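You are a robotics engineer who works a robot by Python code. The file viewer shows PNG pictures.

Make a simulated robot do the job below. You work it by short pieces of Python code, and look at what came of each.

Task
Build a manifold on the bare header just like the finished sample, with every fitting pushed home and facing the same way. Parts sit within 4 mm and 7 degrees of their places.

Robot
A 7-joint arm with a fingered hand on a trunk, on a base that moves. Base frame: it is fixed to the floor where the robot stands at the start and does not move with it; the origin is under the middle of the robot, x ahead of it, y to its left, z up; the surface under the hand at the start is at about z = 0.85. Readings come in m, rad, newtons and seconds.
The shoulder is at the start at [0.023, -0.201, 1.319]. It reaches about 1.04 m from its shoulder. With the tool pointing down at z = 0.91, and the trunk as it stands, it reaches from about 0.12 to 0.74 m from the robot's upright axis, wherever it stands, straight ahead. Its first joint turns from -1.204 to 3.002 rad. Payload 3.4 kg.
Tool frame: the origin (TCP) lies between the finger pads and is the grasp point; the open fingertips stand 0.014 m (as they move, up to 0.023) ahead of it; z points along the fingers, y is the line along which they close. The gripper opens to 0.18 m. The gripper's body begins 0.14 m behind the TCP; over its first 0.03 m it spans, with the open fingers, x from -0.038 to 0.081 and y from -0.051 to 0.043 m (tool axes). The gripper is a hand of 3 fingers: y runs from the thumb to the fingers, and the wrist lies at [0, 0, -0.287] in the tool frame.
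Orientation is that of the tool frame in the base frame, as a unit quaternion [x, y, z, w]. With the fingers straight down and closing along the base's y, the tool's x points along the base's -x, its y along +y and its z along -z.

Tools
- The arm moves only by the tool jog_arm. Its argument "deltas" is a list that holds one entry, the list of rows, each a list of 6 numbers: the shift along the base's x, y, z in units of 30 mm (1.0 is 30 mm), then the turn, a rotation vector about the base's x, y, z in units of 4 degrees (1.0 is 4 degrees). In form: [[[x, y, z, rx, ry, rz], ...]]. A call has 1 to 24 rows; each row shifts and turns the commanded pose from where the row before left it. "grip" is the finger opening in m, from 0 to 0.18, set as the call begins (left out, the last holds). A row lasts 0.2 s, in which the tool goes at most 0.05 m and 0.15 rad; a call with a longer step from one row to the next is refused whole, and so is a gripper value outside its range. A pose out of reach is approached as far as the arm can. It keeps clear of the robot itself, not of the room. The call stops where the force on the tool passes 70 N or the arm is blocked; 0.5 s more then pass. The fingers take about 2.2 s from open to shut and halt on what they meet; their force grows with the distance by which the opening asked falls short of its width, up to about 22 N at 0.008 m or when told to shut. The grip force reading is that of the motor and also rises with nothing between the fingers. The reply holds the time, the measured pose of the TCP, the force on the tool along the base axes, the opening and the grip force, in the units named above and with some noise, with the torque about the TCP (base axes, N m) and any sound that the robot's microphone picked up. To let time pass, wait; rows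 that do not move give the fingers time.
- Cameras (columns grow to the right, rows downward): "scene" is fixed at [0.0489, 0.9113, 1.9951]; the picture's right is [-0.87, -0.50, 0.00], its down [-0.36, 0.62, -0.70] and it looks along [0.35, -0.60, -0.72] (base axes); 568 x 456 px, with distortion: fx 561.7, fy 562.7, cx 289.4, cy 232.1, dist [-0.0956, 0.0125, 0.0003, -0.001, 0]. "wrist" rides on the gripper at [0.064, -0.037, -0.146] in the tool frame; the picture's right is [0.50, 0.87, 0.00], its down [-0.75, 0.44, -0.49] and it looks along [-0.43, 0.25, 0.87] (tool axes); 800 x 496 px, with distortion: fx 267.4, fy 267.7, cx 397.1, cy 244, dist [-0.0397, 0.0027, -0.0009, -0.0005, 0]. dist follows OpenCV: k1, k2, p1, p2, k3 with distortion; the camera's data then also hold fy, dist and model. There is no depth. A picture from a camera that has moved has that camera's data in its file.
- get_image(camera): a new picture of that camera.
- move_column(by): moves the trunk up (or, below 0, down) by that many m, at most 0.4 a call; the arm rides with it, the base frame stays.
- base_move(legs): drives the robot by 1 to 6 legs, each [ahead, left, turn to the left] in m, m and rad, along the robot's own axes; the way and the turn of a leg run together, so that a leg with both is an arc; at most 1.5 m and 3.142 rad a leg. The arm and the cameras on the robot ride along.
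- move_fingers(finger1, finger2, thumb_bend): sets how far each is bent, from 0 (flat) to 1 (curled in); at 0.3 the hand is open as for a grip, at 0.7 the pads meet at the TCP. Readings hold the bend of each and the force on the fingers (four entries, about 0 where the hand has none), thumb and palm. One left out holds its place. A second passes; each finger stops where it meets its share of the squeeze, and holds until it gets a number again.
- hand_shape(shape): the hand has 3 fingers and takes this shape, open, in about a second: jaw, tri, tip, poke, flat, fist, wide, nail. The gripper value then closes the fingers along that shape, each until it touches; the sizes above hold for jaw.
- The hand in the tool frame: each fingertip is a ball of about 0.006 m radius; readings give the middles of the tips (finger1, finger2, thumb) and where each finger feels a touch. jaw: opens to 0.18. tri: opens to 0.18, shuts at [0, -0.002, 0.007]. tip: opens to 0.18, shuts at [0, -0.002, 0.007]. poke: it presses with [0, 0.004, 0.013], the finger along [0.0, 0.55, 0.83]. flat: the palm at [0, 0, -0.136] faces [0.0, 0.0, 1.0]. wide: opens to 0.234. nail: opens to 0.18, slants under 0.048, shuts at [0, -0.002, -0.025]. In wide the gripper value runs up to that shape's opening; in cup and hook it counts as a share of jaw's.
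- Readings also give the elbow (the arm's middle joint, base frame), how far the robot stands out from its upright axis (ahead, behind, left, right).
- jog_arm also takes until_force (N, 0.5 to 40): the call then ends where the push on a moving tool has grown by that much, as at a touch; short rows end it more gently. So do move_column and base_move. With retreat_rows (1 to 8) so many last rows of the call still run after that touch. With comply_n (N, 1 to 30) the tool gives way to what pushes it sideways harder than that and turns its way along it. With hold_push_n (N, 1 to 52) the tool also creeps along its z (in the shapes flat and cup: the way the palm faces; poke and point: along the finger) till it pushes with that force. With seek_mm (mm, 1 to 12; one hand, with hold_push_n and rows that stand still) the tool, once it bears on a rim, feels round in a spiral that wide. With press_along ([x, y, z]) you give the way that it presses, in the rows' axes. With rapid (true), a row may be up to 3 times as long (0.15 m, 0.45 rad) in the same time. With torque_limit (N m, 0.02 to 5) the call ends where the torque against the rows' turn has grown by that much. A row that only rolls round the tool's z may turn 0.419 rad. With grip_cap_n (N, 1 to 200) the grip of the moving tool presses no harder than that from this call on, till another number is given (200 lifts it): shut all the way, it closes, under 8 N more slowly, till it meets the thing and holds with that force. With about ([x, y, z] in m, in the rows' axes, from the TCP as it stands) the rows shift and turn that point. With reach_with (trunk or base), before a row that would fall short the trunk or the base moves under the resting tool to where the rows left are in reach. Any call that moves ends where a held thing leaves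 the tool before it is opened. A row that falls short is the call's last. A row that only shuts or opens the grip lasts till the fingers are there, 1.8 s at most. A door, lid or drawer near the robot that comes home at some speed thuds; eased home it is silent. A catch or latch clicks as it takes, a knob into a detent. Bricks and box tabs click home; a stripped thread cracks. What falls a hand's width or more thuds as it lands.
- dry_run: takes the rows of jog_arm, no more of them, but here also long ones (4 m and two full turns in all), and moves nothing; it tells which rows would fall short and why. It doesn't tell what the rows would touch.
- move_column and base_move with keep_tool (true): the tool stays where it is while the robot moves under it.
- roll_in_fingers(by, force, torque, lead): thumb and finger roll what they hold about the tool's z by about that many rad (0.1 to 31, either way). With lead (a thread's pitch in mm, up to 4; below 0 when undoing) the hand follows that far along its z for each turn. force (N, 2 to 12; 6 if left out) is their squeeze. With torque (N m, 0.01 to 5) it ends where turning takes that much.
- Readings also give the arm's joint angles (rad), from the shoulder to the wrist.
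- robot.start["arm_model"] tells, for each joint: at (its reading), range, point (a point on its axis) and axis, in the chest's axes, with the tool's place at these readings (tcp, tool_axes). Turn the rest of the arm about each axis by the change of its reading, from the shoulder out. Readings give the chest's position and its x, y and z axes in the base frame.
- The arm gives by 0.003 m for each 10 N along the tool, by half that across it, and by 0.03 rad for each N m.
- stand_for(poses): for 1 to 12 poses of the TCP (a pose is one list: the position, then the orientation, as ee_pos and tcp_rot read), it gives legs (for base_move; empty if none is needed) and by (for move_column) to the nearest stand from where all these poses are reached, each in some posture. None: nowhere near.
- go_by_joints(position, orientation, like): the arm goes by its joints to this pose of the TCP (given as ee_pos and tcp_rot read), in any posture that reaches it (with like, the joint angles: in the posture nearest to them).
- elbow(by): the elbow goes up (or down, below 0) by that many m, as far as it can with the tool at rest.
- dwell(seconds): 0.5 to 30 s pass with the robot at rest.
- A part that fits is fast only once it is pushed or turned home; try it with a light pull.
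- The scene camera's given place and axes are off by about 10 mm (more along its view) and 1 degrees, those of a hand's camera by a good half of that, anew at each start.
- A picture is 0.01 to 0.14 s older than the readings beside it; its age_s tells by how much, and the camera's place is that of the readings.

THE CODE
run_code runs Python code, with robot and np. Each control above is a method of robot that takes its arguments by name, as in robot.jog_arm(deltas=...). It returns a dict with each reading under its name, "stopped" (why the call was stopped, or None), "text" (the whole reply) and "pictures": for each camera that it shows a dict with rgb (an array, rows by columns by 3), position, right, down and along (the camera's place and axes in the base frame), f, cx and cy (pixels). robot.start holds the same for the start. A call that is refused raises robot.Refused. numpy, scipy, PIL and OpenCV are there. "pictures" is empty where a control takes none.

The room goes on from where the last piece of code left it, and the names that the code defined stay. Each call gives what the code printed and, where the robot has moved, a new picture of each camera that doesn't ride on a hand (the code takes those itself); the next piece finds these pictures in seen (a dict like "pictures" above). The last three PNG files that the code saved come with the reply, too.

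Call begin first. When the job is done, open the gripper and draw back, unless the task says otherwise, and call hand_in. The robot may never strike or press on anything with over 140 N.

Request:
begin()

```text
The code runs in /workdir/runs/start0.
t: 0.0
ee_pos: [0.5352, -0.0168, 1.0914]
tcp_rot: [0.0, 1.0, 0.0, -0.001]
wrist_force: [0.5, 0.5, 0.6]
ft_torque: [0.0, 0.0, -0.01]
opening: 0.1798
gripper_force: 0.0
shape: jaw
bend: [0.3, 0.3, 0.3]
finger forces: [0.1, 0.0, 0.0, 0.0, 0.0, 0.0]
fingertips: [[0.0827, 0.0473, 0.0067], [-0.0825, 0.0479, 0.0071], [-0.0003, -0.0954, 0.0062]]
joint angles: [1.543, 0.457, -1.363, 1.878, 1.595, -1.765, -0.152]
elbow: [0.3811, -0.3448, 1.313]
trunk travel left (down, up): [-0.425, 0.117]
robot x, y, heading: [0.0024, -0.0017, 0.002]
stands out: [0.628, 0.255, 0.238, 0.416]
chest position: [0.0067, -0.0035, 1.3187]
chest axes: [[0.9999, 0.0, -0.0119], [0.0, 1.0, 0.003], [0.0119, -0.003, 0.9999]]
at 0 s; pictures: scene
```

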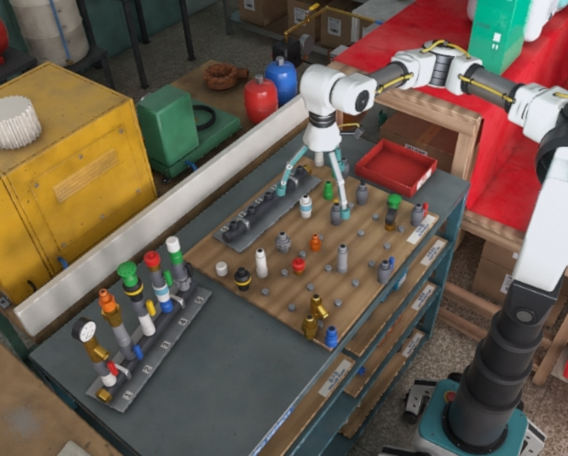

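```python
import numpy as np, cv2
from PIL import Image
print(robot.start.keys())
for k,v in robot.start.items():
    if k not in('pictures',): print(k, v)
s=robot.get_image(camera='scene')
print(s.keys())
p=s['pictures']['scene']
print({k:v for k,v in p.items() if k!='rgb'})
Image.fromarray(p['rgb']).resize((568*3,456*3),Image.LANCZOS).save('scene.png')
w=robot.get_image(camera='wrist')['pictures']['wrist']
print({k:v for k,v in w.items() if k!='rgb'})
Image.fromarray(w['rgb']).resize((1600,992),Image.LANCZOS).save('wrist.png')
```

```text
dict_keys(['stopped', 'text', 't', 'ee_pos', 'tcp_rot', 'wrist_force', 'ft_torque', 'opening', 'gripper_force', 'shape', 'bend', 'finger forces', 'fingertips', 'joint angles', 'elbow', 'trunk travel left (down, up)', 'robot x, y, heading', 'stands out', 'chest position', 'chest axes', 'pictures', 'arm_model'])
stopped None
text t: 0.0
ee_pos: [0.5352, -0.0168, 1.0914]
tcp_rot: [0.0, 1.0, 0.0, -0.001]
wrist_force: [0.5, 0.5, 0.6]
ft_torque: [0.0, 0.0, -0.01]
opening: 0.1798
gripper_force: 0.0
shape: jaw
bend: [0.3, 0.3, 0.3]
finger forces: [0.1, 0.0, 0.0, 0.0, 0.0, 0.0]
fingertips: [[0.0827, 0.0473, 0.0067], [-0.0825, 0.0479, 0.0071], [-0.0003, -0.0954, 0.0062]]
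joint angles: [1.543, 0.457, -1.363, 1.878, 1.595, -1.765, -0.152]
elbow: [0.3811, -0.3448, 1.313]
trunk travel left (down, up): [-0.425, 0.117]
robot x, y, heading: [0.0024, -0.0017, 0.002]
stands out: [0.628, 0.255, 0.238, 0.416]
chest position: [0.0067, -0.0035, 1.3187]
chest axes: [[0.9999, 0.0, -0.0119], [0.0, 1.0, 0.003], [0.0119, -0.003, 0.9999]]
t 0.0
ee_pos [0.5352, -0.0168, 1.0914]
tcp_rot [0.0, 1.0, 0.0, -0.001]
wrist_force [0.5, 0.5, 0.6]
ft_torque [0.0, 0.0, -0.01]
opening 0.1798
gripper_force 0.0
shape jaw
bend [0.3, 0.3, 0.3]
finger forces [0.1, 0.0, 0.0, 0.0, 0.0, 0.0]
fingertips [[0.0827, 0.0473, 0.0067], [-0.0825, 0.0479, 0.0071], [-0.0003, -0.0954, 0.0062]]
joint angles [1.543, 0.457, -1.363, 1.878, 1.595, -1.765, -0.152]
elbow [0.3811, -0.3448, 1.313]
trunk travel left (down, up) [-0.425, 0.117]
robot x, y, heading [0.0024, -0.0017, 0.002]
stands out [0.628, 0.255, 0.238, 0.416]
chest position [0.0067, -0.0035, 1.3187]
chest axes [[0.9999, 0.0, -0.0119], [0.0, 1.0, 0.003], [0.0119, -0.003, 0.9999]]
arm_model {'at': [1.54235, 0.45693, -1.36293, 1.87745, 1.59471, -1.76523, -0.15202], 'range': [[-1.15192, 2.96706], [-0.40143, 2.56563], [-2.56563, 2.56563], [0.03491, 2.51327], [-2.86234, 2.86234], [-2.00713, 2.00713], [-3.00197, 3.00197]], 'point': [[0.0157, -0.1221, 0.0009], [0.0157, -0.1971, 0.0012], [0.1193, -0.248, -0.0013], [0.375, -0.3387, -0.0008], [0.4232, -0.2333, 0.022], [0.524, -0.0088, 0.0689], [0.5247, -0.0091, 0.0139]], 'axis': [[0.0, -1.0, 0.003], [-0.0252, -0.003, -0.9997], [0.8971, -0.4413, -0.0213], [-0.0664, -0.1823, 0.981], [0.1456, 0.9709, 0.1903], [0.9884, -0.1511, 0.0144], [0.0138, -0.005, -0.9999]], 'slides': [False, False, False, False, False, False, False], 'tcp': [0.5279, -0.0103, -0.2182], 'tool_axes': [[-0.9999, -0.0003, -0.0138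], [-0.0003, 1.0, -0.005], [0.0138, -0.005, -0.9999]]}
dict_keys(['stopped', 'text', 'taken', 'pictures'])
{'position': array([0.0489, 0.9113, 1.9951]), 'right': array([-0.8656, -0.5008,  0.    ]), 'down': array([-0.3599,  0.622 , -0.6954]), 'along': array([ 0.3483, -0.6019, -0.7186]), 'f': 561.7, 'cx': 289.4, 'cy': 232.1, 'fy': 562.7, 'dist': array([-0.0956,  0.0125,  0.0003, -0.001 ,  0.    ]), 'model': 'radial', 'age_s': 0.094}
{'position': array([ 0.4725, -0.0538,  1.2378]), 'right': array([-0.501 ,  0.8655,  0.0023]), 'down': array([0.7542, 0.4352, 0.4917]), 'along': array([ 0.4245,  0.2481, -0.8708]), 'f': 267.4, 'cx': 397.1, 'cy': 244.0, 'fy': 267.7, 'dist': array([-0.0397,  0.0027, -0.0009, -0.0005,  0.    ]), 'model': 'radial', 'age_s': 0.015}
at 0 s; pictures: scene.png, wrist.png
```

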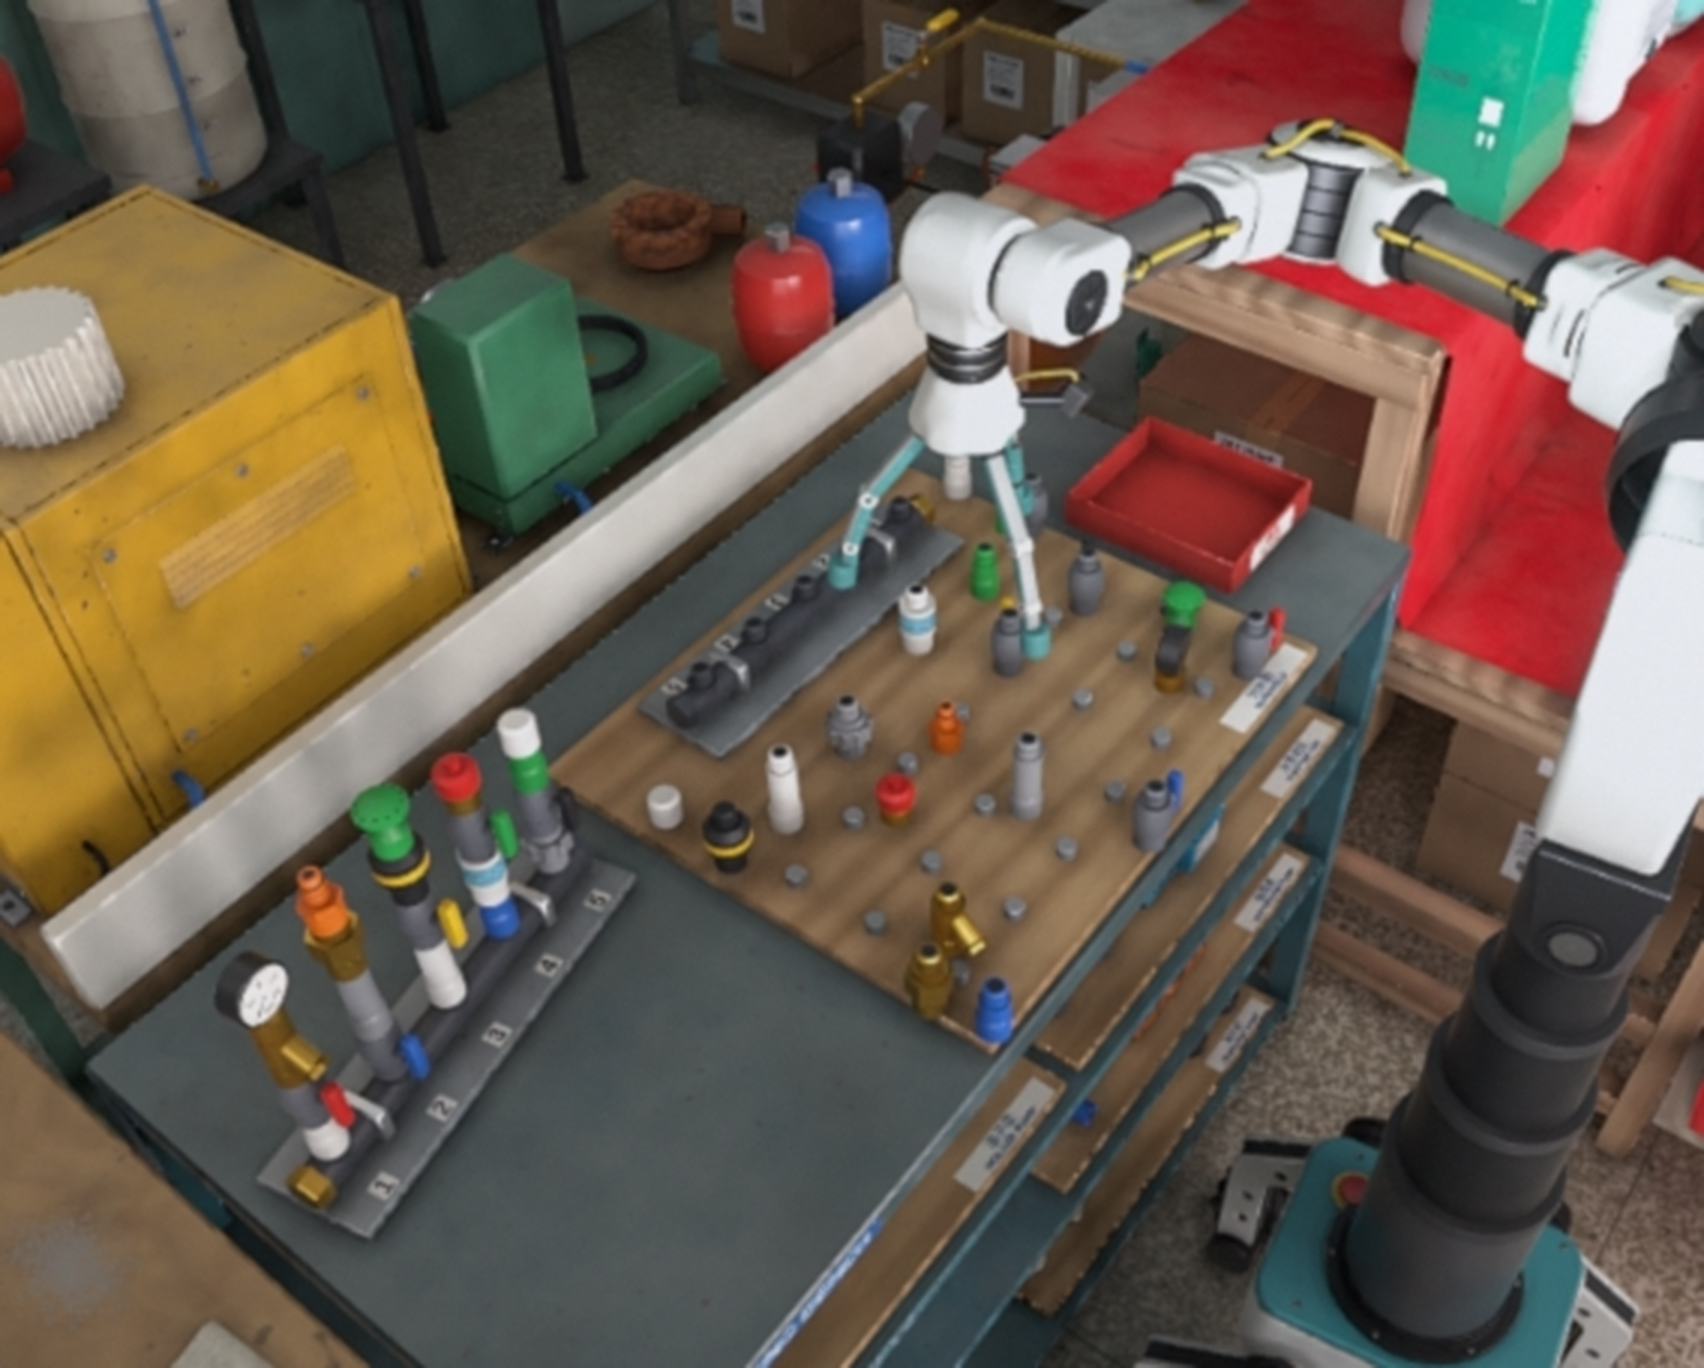

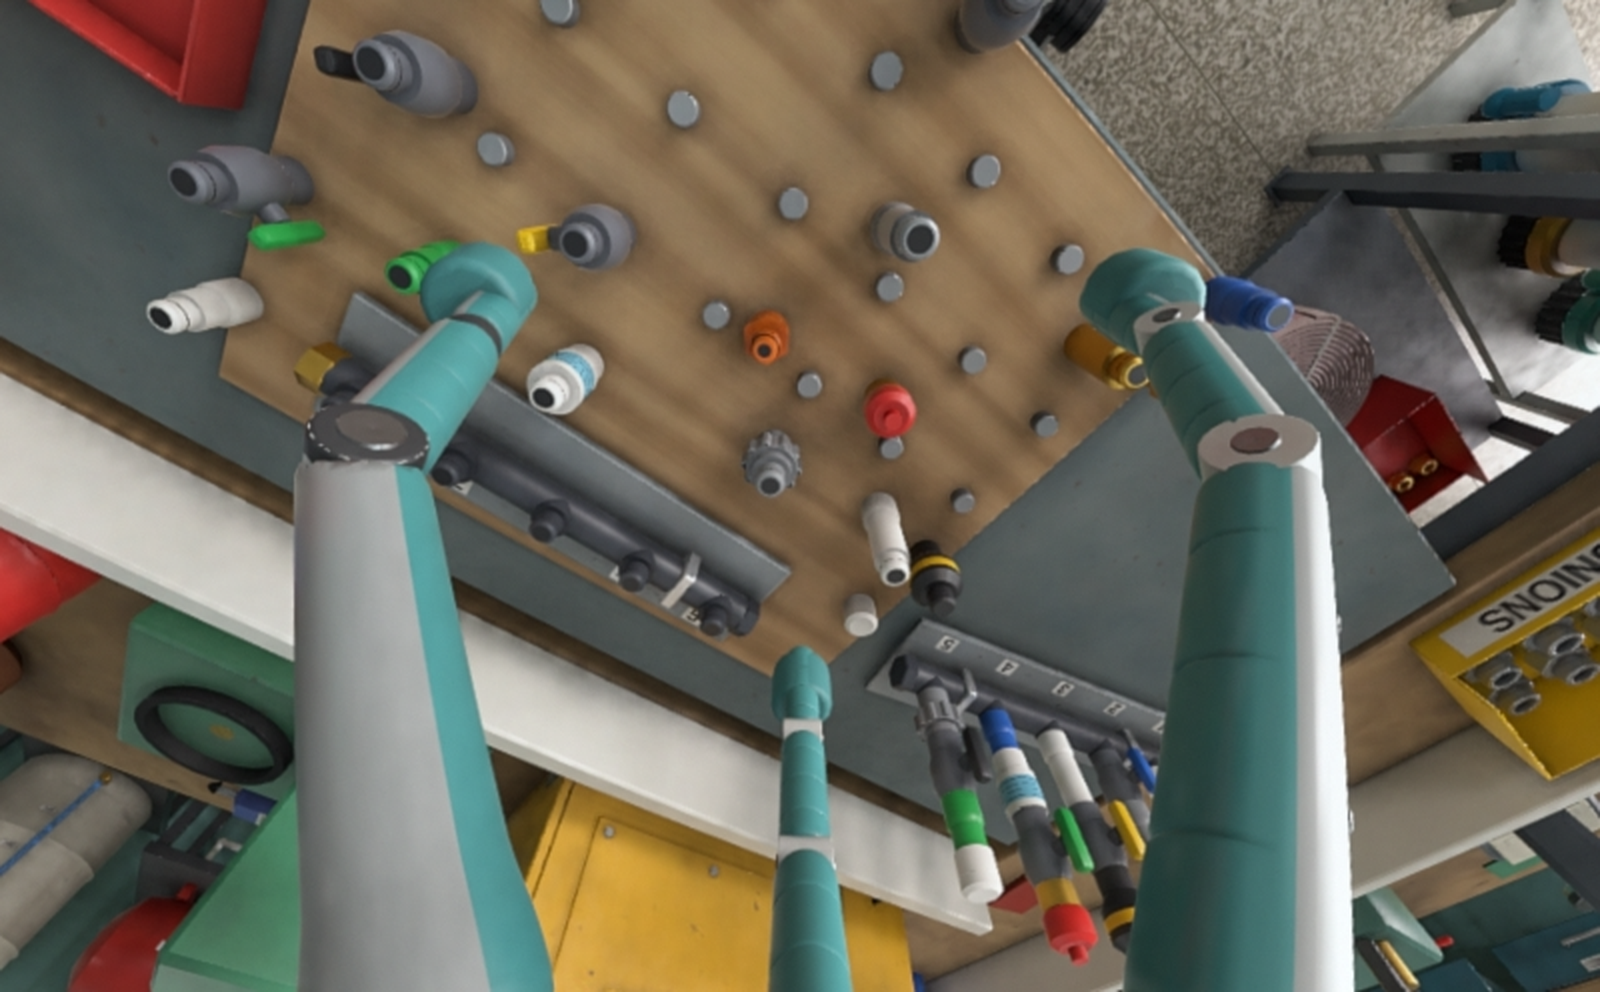

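```python
import pickle, os
from scipy.spatial.transform import Rotation as R
def K(p): return np.array([[p['f'],0,p['cx']],[0,p['fy'],p['cy']],[0,0,1.]])
def Rc(p):
    M=np.array([p['right'],p['down'],p['along']]).T
    u,s,vt=np.linalg.svd(M); return u@vt
def ray(p,u,v):
    xy=cv2.undistortPointsIter(np.array([[[u,v]]],float),K(p),np.array(p['dist']),None,None,(cv2.TERM_CRITERIA_COUNT,50,0))[0,0]
    d=Rc(p)@np.array([xy[0],xy[1],1.]); return np.array(p['position']),d/np.linalg.norm(d)
def onz(p,u,v,z):
    o,d=ray(p,u,v); return o+d*(z-o[2])/d[2]
def proj(p,X):
    X=np.atleast_2d(np.array(X,float)); c=(X-p['position'])@Rc(p)
    return cv2.projectPoints(c,np.zeros(3),np.zeros(3),K(p),np.array(p['dist']))[0][:,0]
def tri(obs):
    A=np.zeros((3,3));b=np.zeros(3)
    for p,u,v in obs:
        o,d=ray(p,u,v);M=np.eye(3)-np.outer(d,d);A+=M;b+=M@o
    X=np.linalg.solve(A,b)
    return X,[np.round(proj(p,X)[0]-[u,v],1) for p,u,v in obs]
S0=p;W0=w
np.set_printoptions(precision=4,suppress=True,linewidth=160)
for n,(u,v) in dict(b1=(545,780),b2=(995,1052),b3=(1316,650),b4=(915,470),s1=(258,1185),s2=(370,1238),s3=(636,878),h1=(640,708),h2=(718,755),h3=(963,541)).items():
    print(n,onz(S0,u/3,v/3,0.85))
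print(tri([(S0,946/3,705/3),(W0,765/2,350/2)]))
print(tri([(S0,1028/3,738/3),(W0,921/2,238/2)]))
print(tri([(S0,456/3,768/3),(W0,1078/2,955/2)]))
print(tri([(S0,518/3,718/3),(W0,983/2,890/2)]))
print(tri([(S0,700/3,668/3),(W0,712/2,628/2)]))
print(tri([(S0,718/3,755/3),(W0,791/2,570/2)]))
```

```text
b1 [0.8044 0.1897 0.85  ]
b2 [0.3221 0.2393 0.85  ]
b3 [ 0.2559 -0.322   0.85  ]
b4 [ 0.7312 -0.3697  0.85  ]
s1 [0.7449 0.6221 0.85  ]
s2 [0.6435 0.6108 0.85  ]
s3 [0.6679 0.2395 0.85  ]
h1 [0.782  0.0729 0.85  ]
h2 [0.6855 0.0856 0.85  ]
h3 [ 0.6309 -0.2913  0.85  ]
(array([ 0.5353, -0.0286,  0.905 ]), [array([-7.6, -3.5]), array([  6., -18.])])
(array([0.4386, 0.0069, 0.9379]), [array([-8.2, -1.3]), array([  5.8, -22.8])])
(array([0.7451, 0.3414, 1.0774]), [array([-4.9, -9. ]), array([  6.8, -16.7])])
(array([0.7481, 0.2653, 1.0546]), [array([-3.8, -7. ]), array([  6.2, -13.2])])
(array([0.7411, 0.0436, 0.9233]), [array([-4.1, -6.5]), array([  8.1, -11.5])])
(array([0.6999, 0.088 , 0.8675]), [array([-5.3, -5.7]), array([  6.3, -10.9])])
at 0 s; pictures: none, as the robot has not moved
```

```python
R0=R.from_matrix(np.diag([-1.,1,-1]))
last=robot.start
shots=[]
def rec(r):
    global last
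    last=r; return r
def state():
    return rec(robot.dwell(seconds=0.5))
def pose(r=None):
    r=r or last
    return np.array(r['ee_pos'],float),R.from_quat(r['tcp_rot'])
def down(yaw=0,tilt=0,tdir=0):
    # tool down, turned by yaw about base z; then tool z leans by tilt toward heading tdir (deg)
    ax=np.array([np.sin(np.radians(tdir)),-np.cos(np.radians(tdir)),0])
    return R.from_rotvec(ax*np.radians(tilt))*R.from_euler('z',yaw,degrees=True)*R0
def mkrows(dp,rv,step=0.03,rstep=0.1,nmin=1):
    n=max(nmin,int(np.ceil(np.linalg.norm(dp)/step)),int(np.ceil(np.linalg.norm(rv)/rstep)))
    return [list(map(float,np.r_[dp/n/0.03,np.degrees(rv)/n/4]))]*n
def brief(r):
    p,q=pose(r)
    return f"t={r['t']} pos={p} F={r['wrist_force']} T={r['ft_torque']} op={r['opening']} gf={r['gripper_force']} stop={r['stopped']}"
def goto(pos=None,rot=None,step=0.03,rstep=0.1,check=False,**kw):
    p,q=pose()
    pos=p if pos is None else np.array(pos,float); rot=q if rot is None else rot
    rows=mkrows(pos-p,(rot*q.inv()).as_rotvec(),step,rstep)
    for i in range(0,len(rows),24):
        r=rec(robot.jog_arm(deltas=[rows[i:i+24]],**kw))
        if r['stopped']: print('STOPPED',r['stopped']); break
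    p,q=pose()
    e=np.linalg.norm(p-pos); er=np.degrees((rot*q.inv()).magnitude())
    if e>0.004 or er>1.5: print('goto off by',p-pos,er)
    return r
def dry(pos,rot):
    p,q=pose()
    rows=mkrows(np.array(pos)-p,(rot*q.inv()).as_rotvec(),0.1,0.3)
    return robot.dry_run(deltas=[rows])['text']
def snap(name=None,rot180=True,scale=2):
    r=state()
    w=robot.get_image(camera='wrist')['pictures']['wrist']
    w=dict(w); w['tcp']=np.array(r['ee_pos']); w['quat']=np.array(r['tcp_rot']); w['q']=r['joint angles']; w['base']=r['robot x, y, heading']; w['tips']=r['fingertips'];w['opening']=r['opening']
    shots.append(w)
    if name: show(w,name,rot180,scale)
    return w
def show(w,name,rot180=True,scale=2):
    im=Image.fromarray(w['rgb'])
    if rot180: im=im.rotate(180)
    im.resize((im.width*scale,im.height*scale),Image.LANCZOS).save(name)
w=snap()
print(last['text'])
print(dry([0.45,0.2,1.16],down(-30)))
print(dry([0.5,0.42,1.16],down(-30,30,0)))
print(dry([0.55,0.42,1.10],down(-30,45,0)))
```

```text
t: 0.5
ee_pos: [0.5354, -0.0163, 1.0914]
tcp_rot: [0.0, 1.0, 0.0, -0.001]
wrist_force: [-0.5, -0.9, -0.1]
mean force: [0.14, 0.19, 0.39]
ft_torque: [0.0, 0.02, -0.01]
opening: 0.1798
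gripper_force: 0.2
shape: jaw
bend: [0.3, 0.3, 0.3]
finger forces: [0.1, 0.0, 0.1, 0.1, 0.0, 0.0]
fingertips: [[0.0827, 0.0473, 0.0067], [-0.0825, 0.0479, 0.0071], [-0.0003, -0.0954, 0.0062]]
joint angles: [1.543, 0.456, -1.363, 1.876, 1.595, -1.765, -0.152]
elbow: [0.382, -0.3442, 1.312]
trunk travel left (down, up): [-0.425, 0.117]
robot x, y, heading: [0.0024, -0.0017, 0.002]
stands out: [0.628, 0.255, 0.238, 0.416]
chest position: [0.0067, -0.0035, 1.3187]
chest axes: [[0.9999, 0.0, -0.0119], [0.0, 1.0, 0.0029], [0.0119, -0.0029, 0.9999]]
every row is in reach
fingertips at the last pose, as now bent (base frame): [[0.401, 0.284, 1.155], [0.545, 0.201, 1.155], [0.401, 0.117, 1.155]]
would fall short: row 5 (row 5: joint 2 at its end (1 is at the shoulder); short by 0.068 m and 0.105 rad; no clear posture reaches the last pose from here; it does with the base 0.0 m ahead and 0.1 to the left; it does with the tool turned by [0.227, 0.07, 0.122] rad about the base axes; with reach_with the robot looks for a place from which the rows are in reach)
fingertips at the last pose, as now bent (base frame): [[0.461, 0.504, 1.131], [0.586, 0.421, 1.204], [0.461, 0.338, 1.132]]
would fall short: row 5 (row 5: joint 2 at its end (1 is at the shoulder); short by 0.064 m and 0.14 rad; no clear posture reaches the last pose from here; it does with the base 0.0 m ahead and 0.1 to the left; it does with the tool turned by [0.175, 0.07, 0.175] rad about the base axes; with reach_with the robot looks for a place from which the rows are in reach)
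fingertips at the last pose, as now bent (base frame): [[0.52, 0.504, 1.063], [0.622, 0.421, 1.164], [0.52, 0.338, 1.063]]
at 1 s; pictures: scene
```

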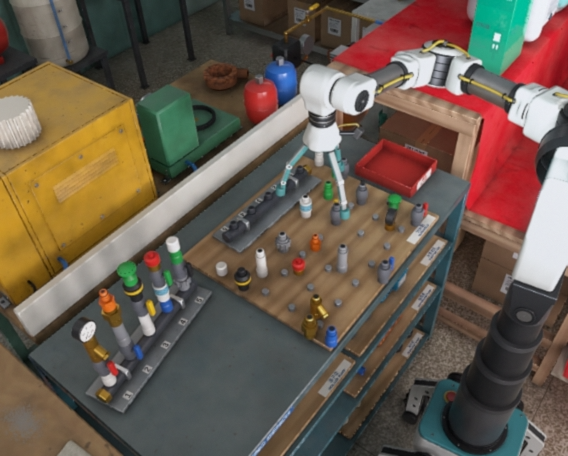

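```python
goto([0.45,-0.05,1.13],down(-30)); snap('a.png')
goto([0.45,0.2,1.13],down(-30)); snap('b.png')
print(dry([0.5,0.3,1.12],down(-10,25,20)))
print(brief(last), last['joint angles'])
```

```text
every row is in reach
fingertips at the last pose, as now bent (base frame): [[0.434, 0.364, 1.093], [0.584, 0.331, 1.154], [0.491, 0.208, 1.093]]
t=6.7 pos=[0.4492 0.2002 1.131 ] F=[0.0, -0.6, 0.1] T=[0.02, 0.01, -0.01] op=0.1798 gf=0.1 stop=None [1.691, -0.024, -1.417, 1.684, 1.7, -1.71, 0.686]
at 7 s; pictures: scene, a.png, b.png
```

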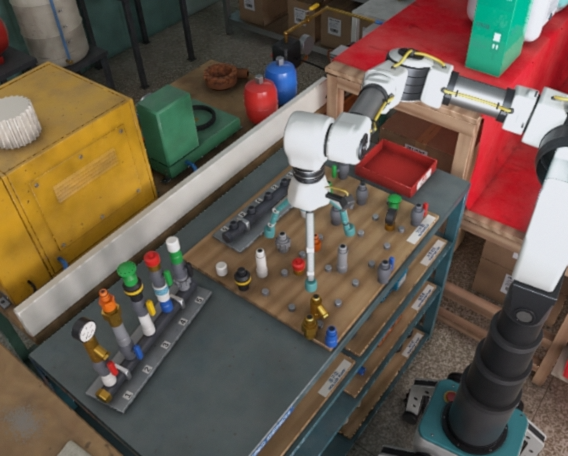

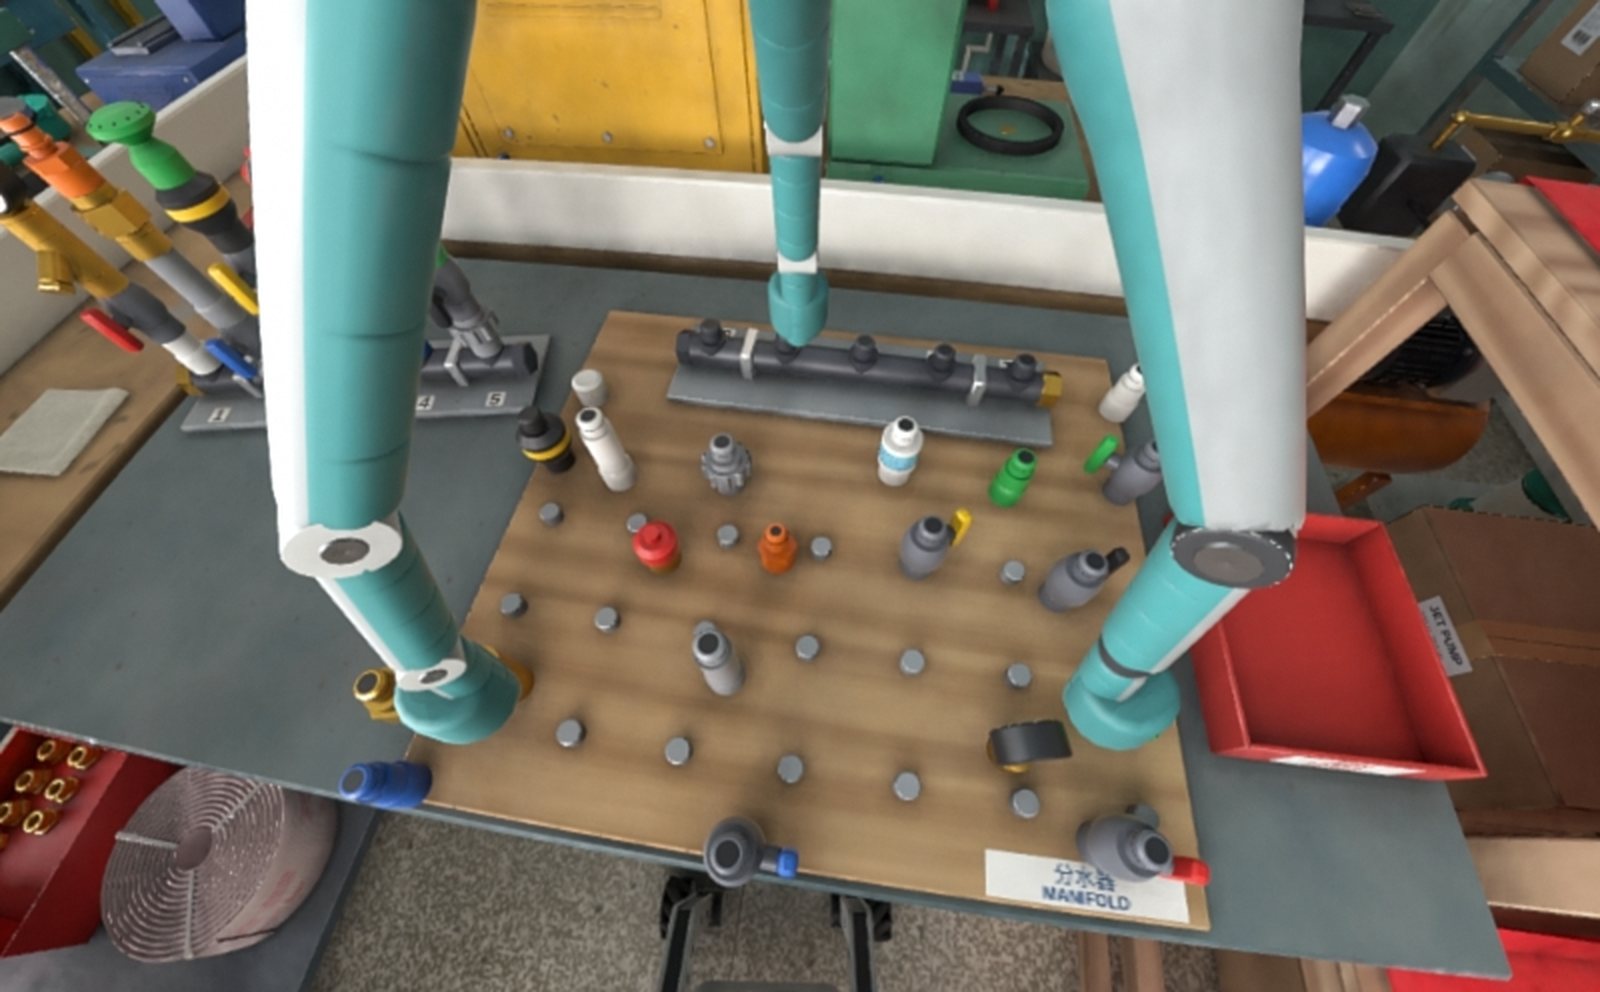

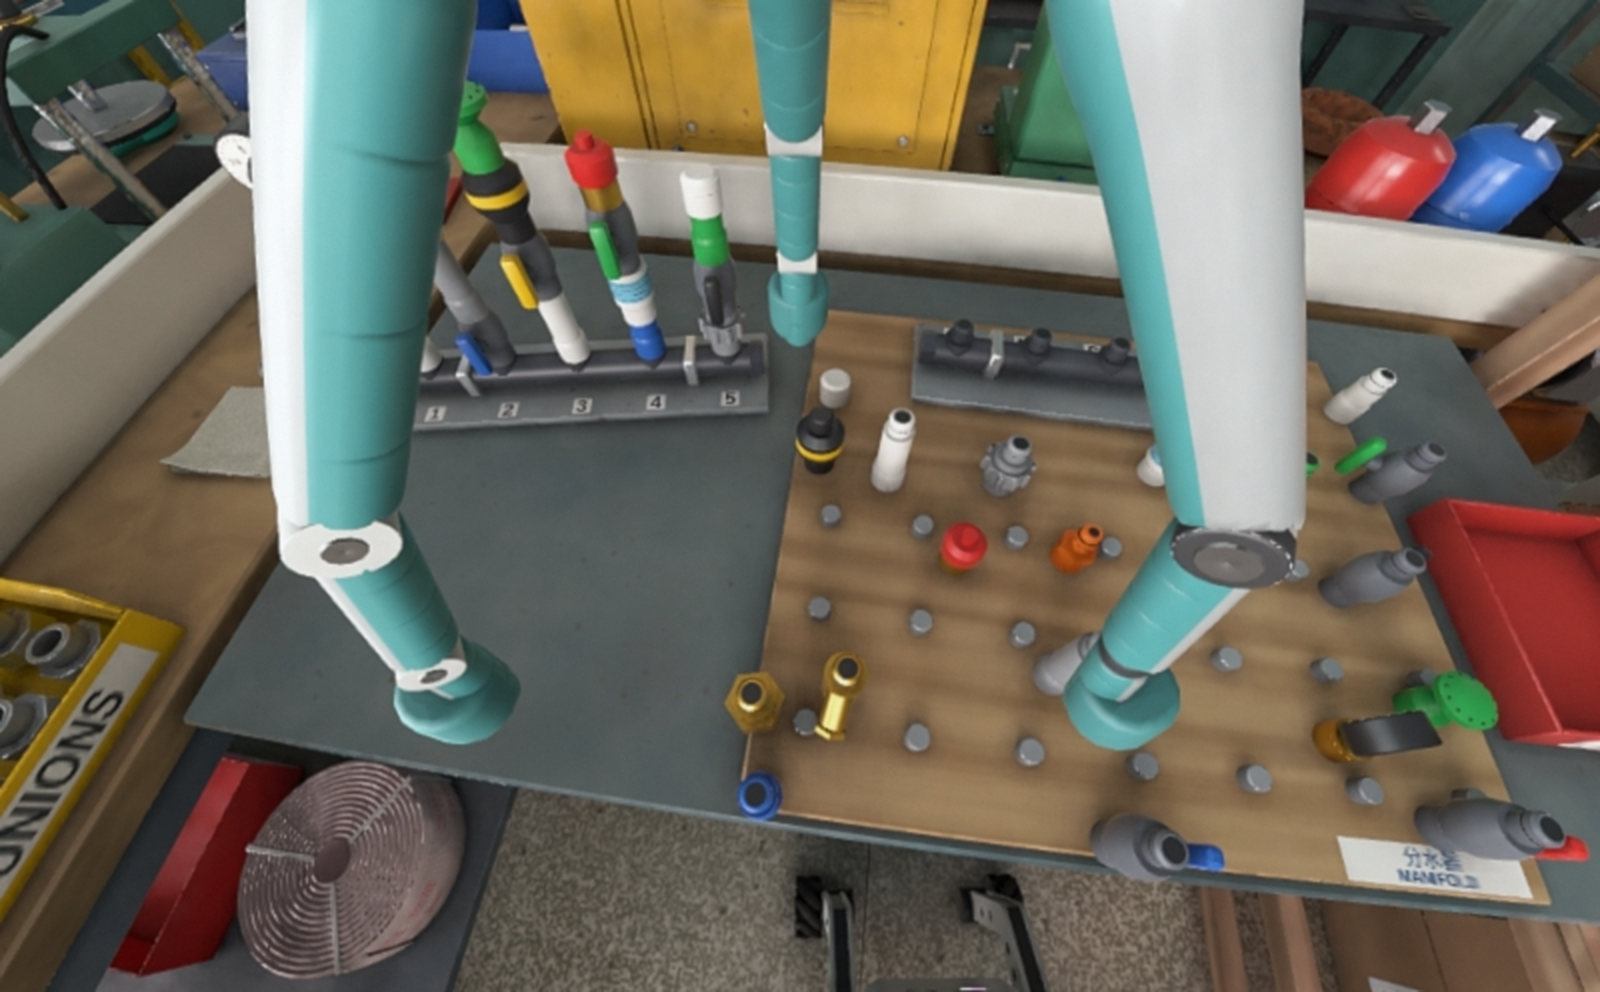

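```python
goto([0.5,0.3,1.12],down(-10,25,20)); snap('a.png')
print(brief(last), last['joint angles'])
for pos,rot in [([0.55,0.36,1.08],down(-10,40,20)),([0.5,0.38,1.05],down(-10,45,20)),([0.5,0.35,1.0],down(-10,50,20))]:
    print(dry(pos,rot))
```

```text
t=9.3 pos=[0.5005 0.2997 1.1198] F=[-0.4, -0.4, -0.7] T=[-0.01, -0.02, 0.0] op=0.1798 gf=0.1 stop=None [1.707, -0.155, -1.595, 1.709, 1.244, -1.489, 0.494]
every row is in reach
fingertips at the last pose, as now bent (base frame): [[0.491, 0.427, 1.044], [0.623, 0.387, 1.136], [0.548, 0.271, 1.044]]
every row is in reach
fingertips at the last pose, as now bent (base frame): [[0.445, 0.448, 1.011], [0.568, 0.405, 1.113], [0.501, 0.292, 1.011]]
every row is in reach
fingertips at the last pose, as now bent (base frame): [[0.448, 0.419, 0.959], [0.563, 0.373, 1.069], [0.504, 0.263, 0.959]]
at 9 s; pictures: scene, a.png
```

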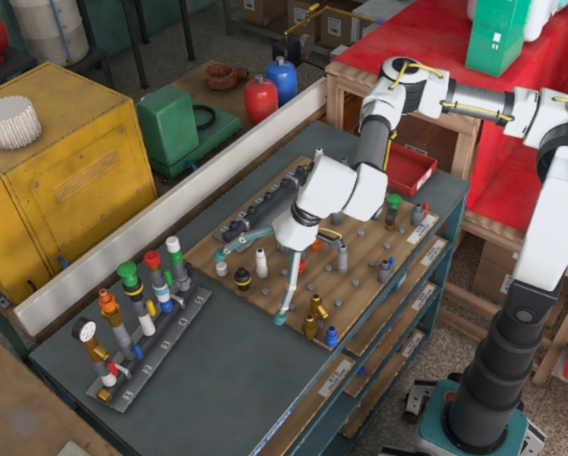

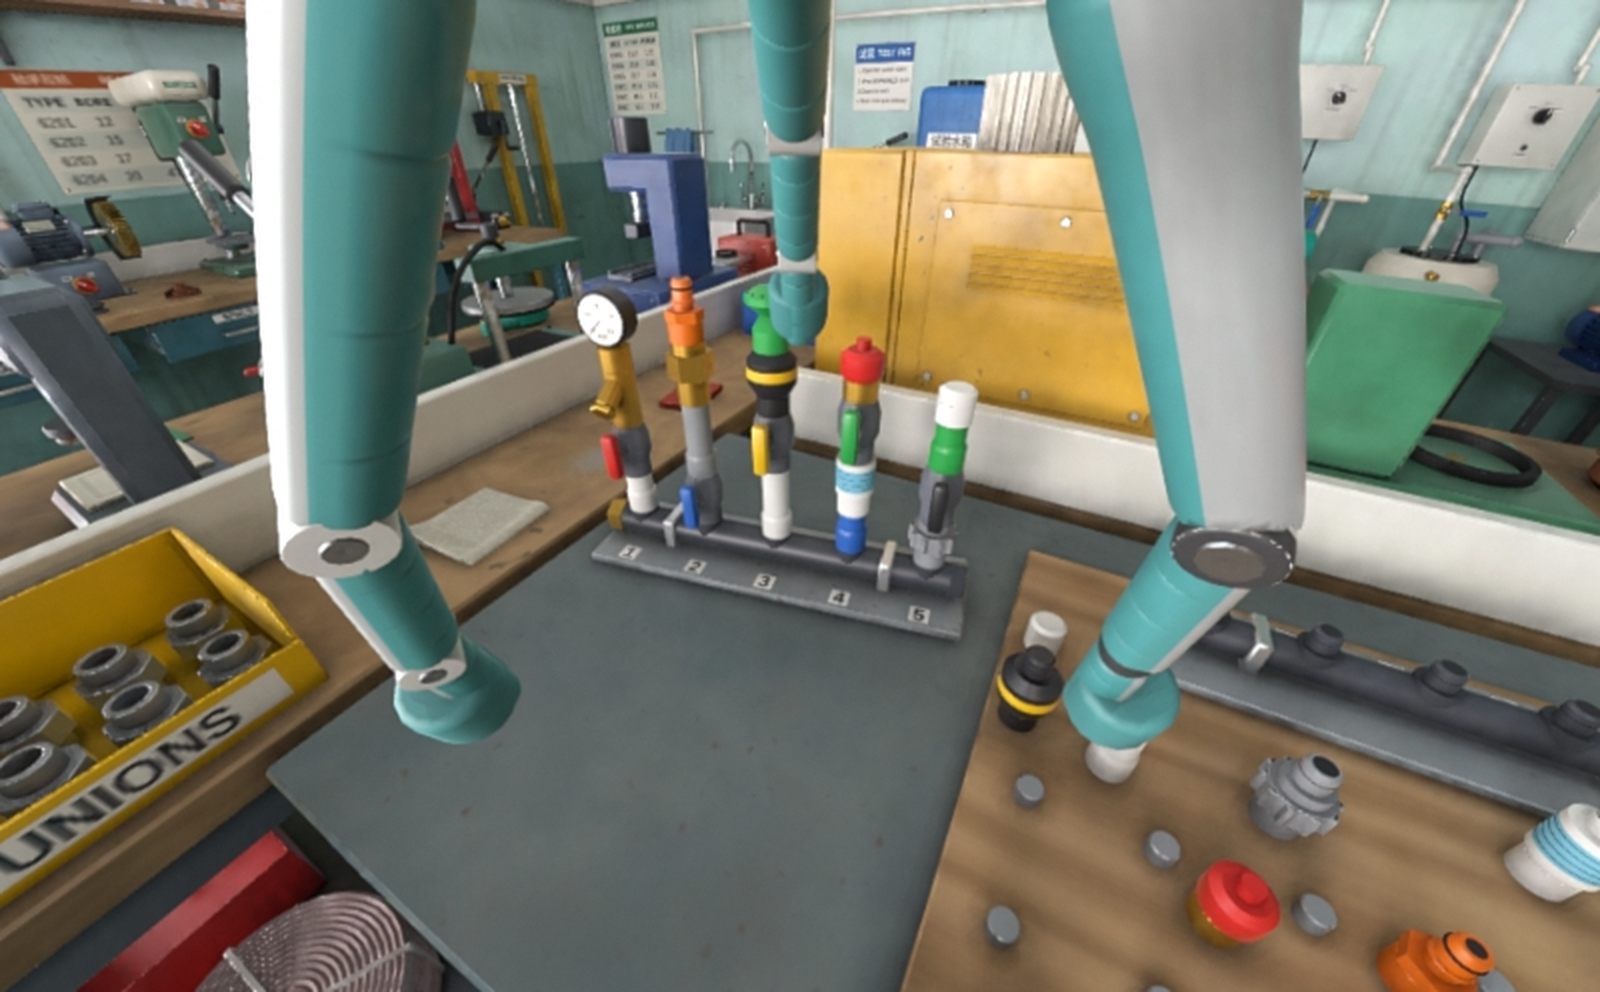

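```python
goto([0.55,0.36,1.08],down(-10,40,20)); snap('a.png')
print(brief(last), last['joint angles'],last['elbow'])
print(dry([0.57,0.45,1.08],down(-10,40,20)))
print(dry([0.57,0.42,1.1],down(5,40,35)))
```

```text
t=11.0 pos=[0.5498 0.3606 1.0809] F=[-0.3, 0.1, -1.1] T=[-0.01, -0.03, 0.02] op=0.1798 gf=0.0 stop=None [1.632, -0.274, -1.777, 1.566, 0.911, -1.347, 0.597] [0.3848, -0.0661, 1.3334]
would fall short: row 1 (row 1: joint 2 at its end (1 is at the shoulder); short by 0.04 m and 0.0 rad; no clear posture reaches the last pose from here; it does with the base 0.071 m ahead and 0.071 to the left; it does with the tool turned by [0.157, 0.122, 0.157] rad about the base axes; with reach_with the robot looks for a place from which the rows are in reach)
fingertips at the last pose, as now bent (base frame): [[0.511, 0.516, 1.043], [0.643, 0.476, 1.135], [0.568, 0.36, 1.043]]
every row is in reach
fingertips at the last pose, as now bent (base frame): [[0.496, 0.469, 1.063], [0.634, 0.464, 1.155], [0.592, 0.333, 1.063]]
at 11 s; pictures: scene, a.png
```

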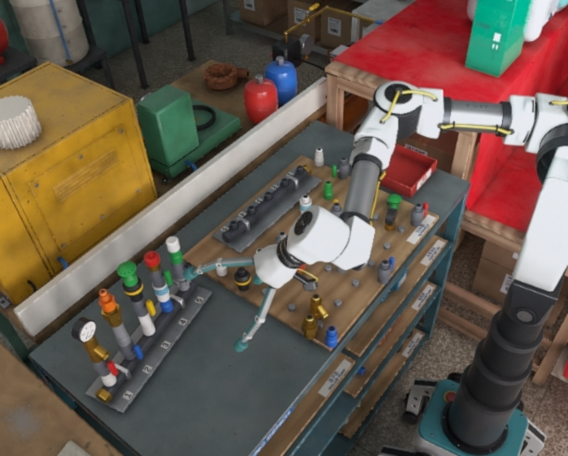

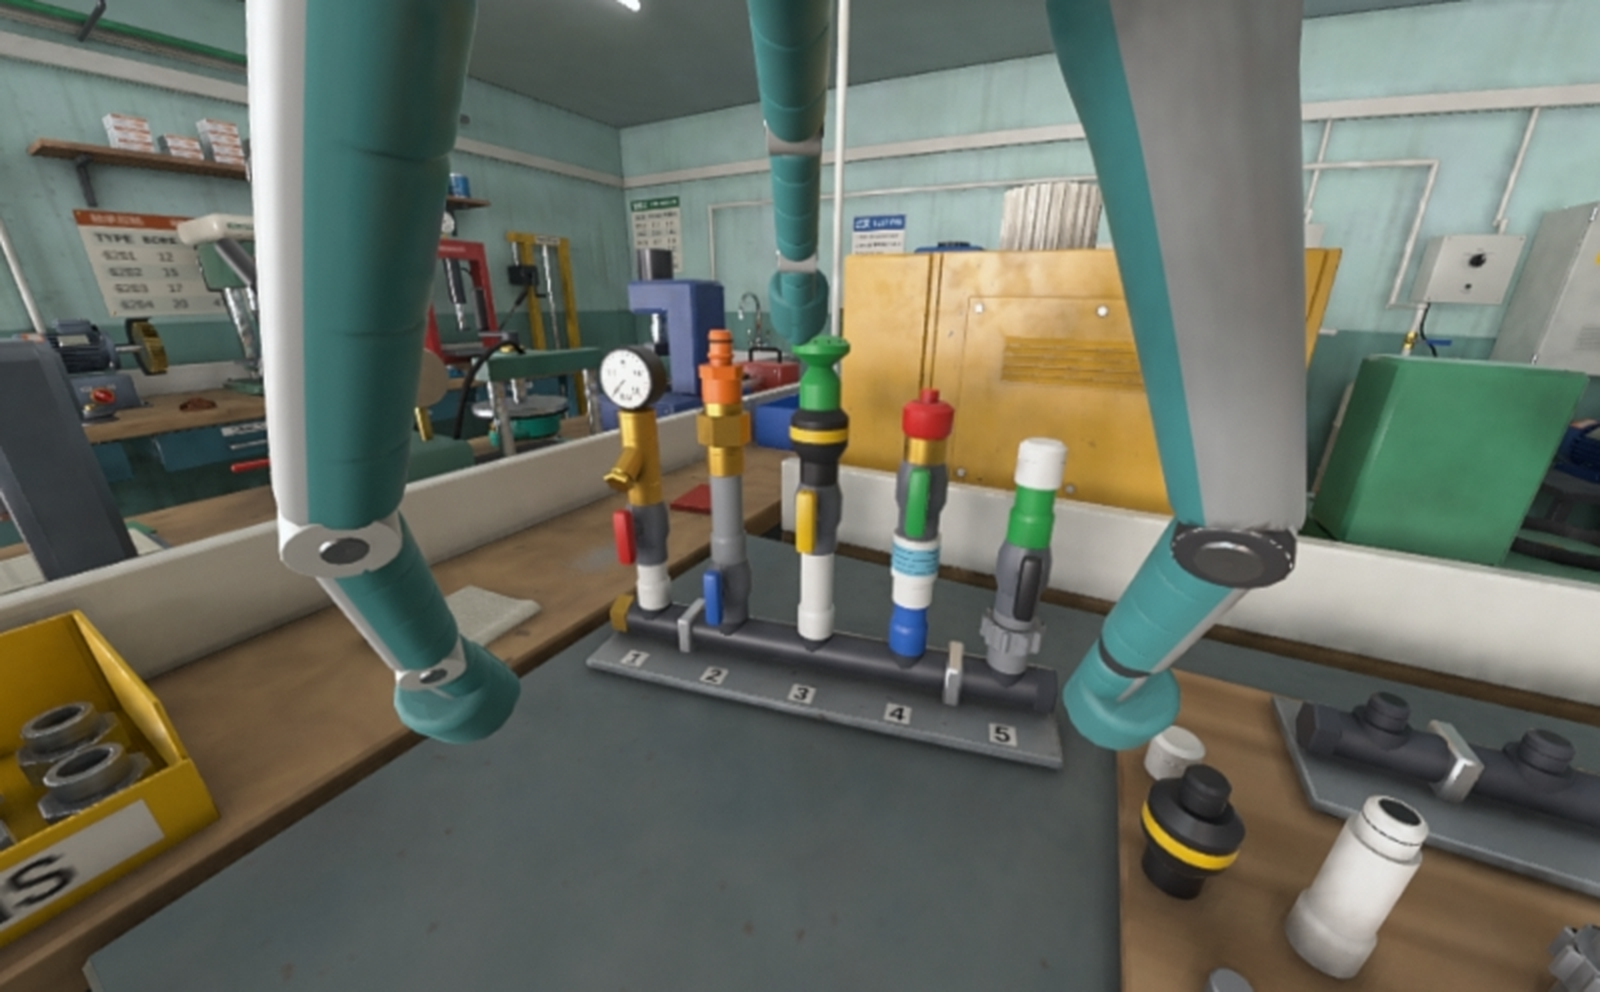

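```python
goto([0.57,0.42,1.1],down(5,40,35)); snap('a.png')
goto([0.5,0.3,1.14],down(-10,20,20))
goto([0.66,0.2,1.15],down(40,20,80)); snap('b.png')
print(brief(last), last['joint angles'],last['elbow'])
for pos,rot in [([0.6,0.0,1.1],down(60)),([0.55,-0.1,1.1],down(-120)),([0.6,-0.1,1.1],down(150)),([0.6,-0.1,1.1],down(-210))]:
    print(dry(pos,rot))
```

```text
t=17.5 pos=[0.6618 0.2012 1.1521] F=[0.4, 0.6, 0.8] T=[0.01, -0.02, 0.02] op=0.1798 gf=0.1 stop=None [1.651, -0.002, -1.382, 1.136, 1.641, -1.44, -1.119] [0.4061, -0.1691, 1.3579]
every row is in reach
fingertips at the last pose, as now bent (base frame): [[0.516, -0.048, 1.092], [0.598, 0.096, 1.092], [0.682, -0.048, 1.092]]
every row is in reach
fingertips at the last pose, as now bent (base frame): [[0.631, -0.052, 1.092], [0.549, -0.196, 1.093], [0.465, -0.052, 1.092]]
would fall short: row 7 (row 7: joint 7 at its end (1 is at the shoulder); short by 0.005 m and 0.035 rad; another posture of the arm reaches the last pose; with reach_with the robot looks for a place from which the rows are in reach)
fingertips at the last pose, as now bent (base frame): [[0.647, -0.183, 1.092], [0.503, -0.1, 1.093], [0.646, -0.016, 1.092]]
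would fall short: row 7 (row 7: joint 7 at its end (1 is at the shoulder); short by 0.005 m and 0.035 rad; another posture of the arm reaches the last pose; with reach_with the robot looks for a place from which the rows are in reach)
fingertips at the last pose, as now bent (base frame): [[0.647, -0.183, 1.092], [0.503, -0.1, 1.093], [0.646, -0.016, 1.092]]
at 17 s; pictures: scene, a.png, b.png
```

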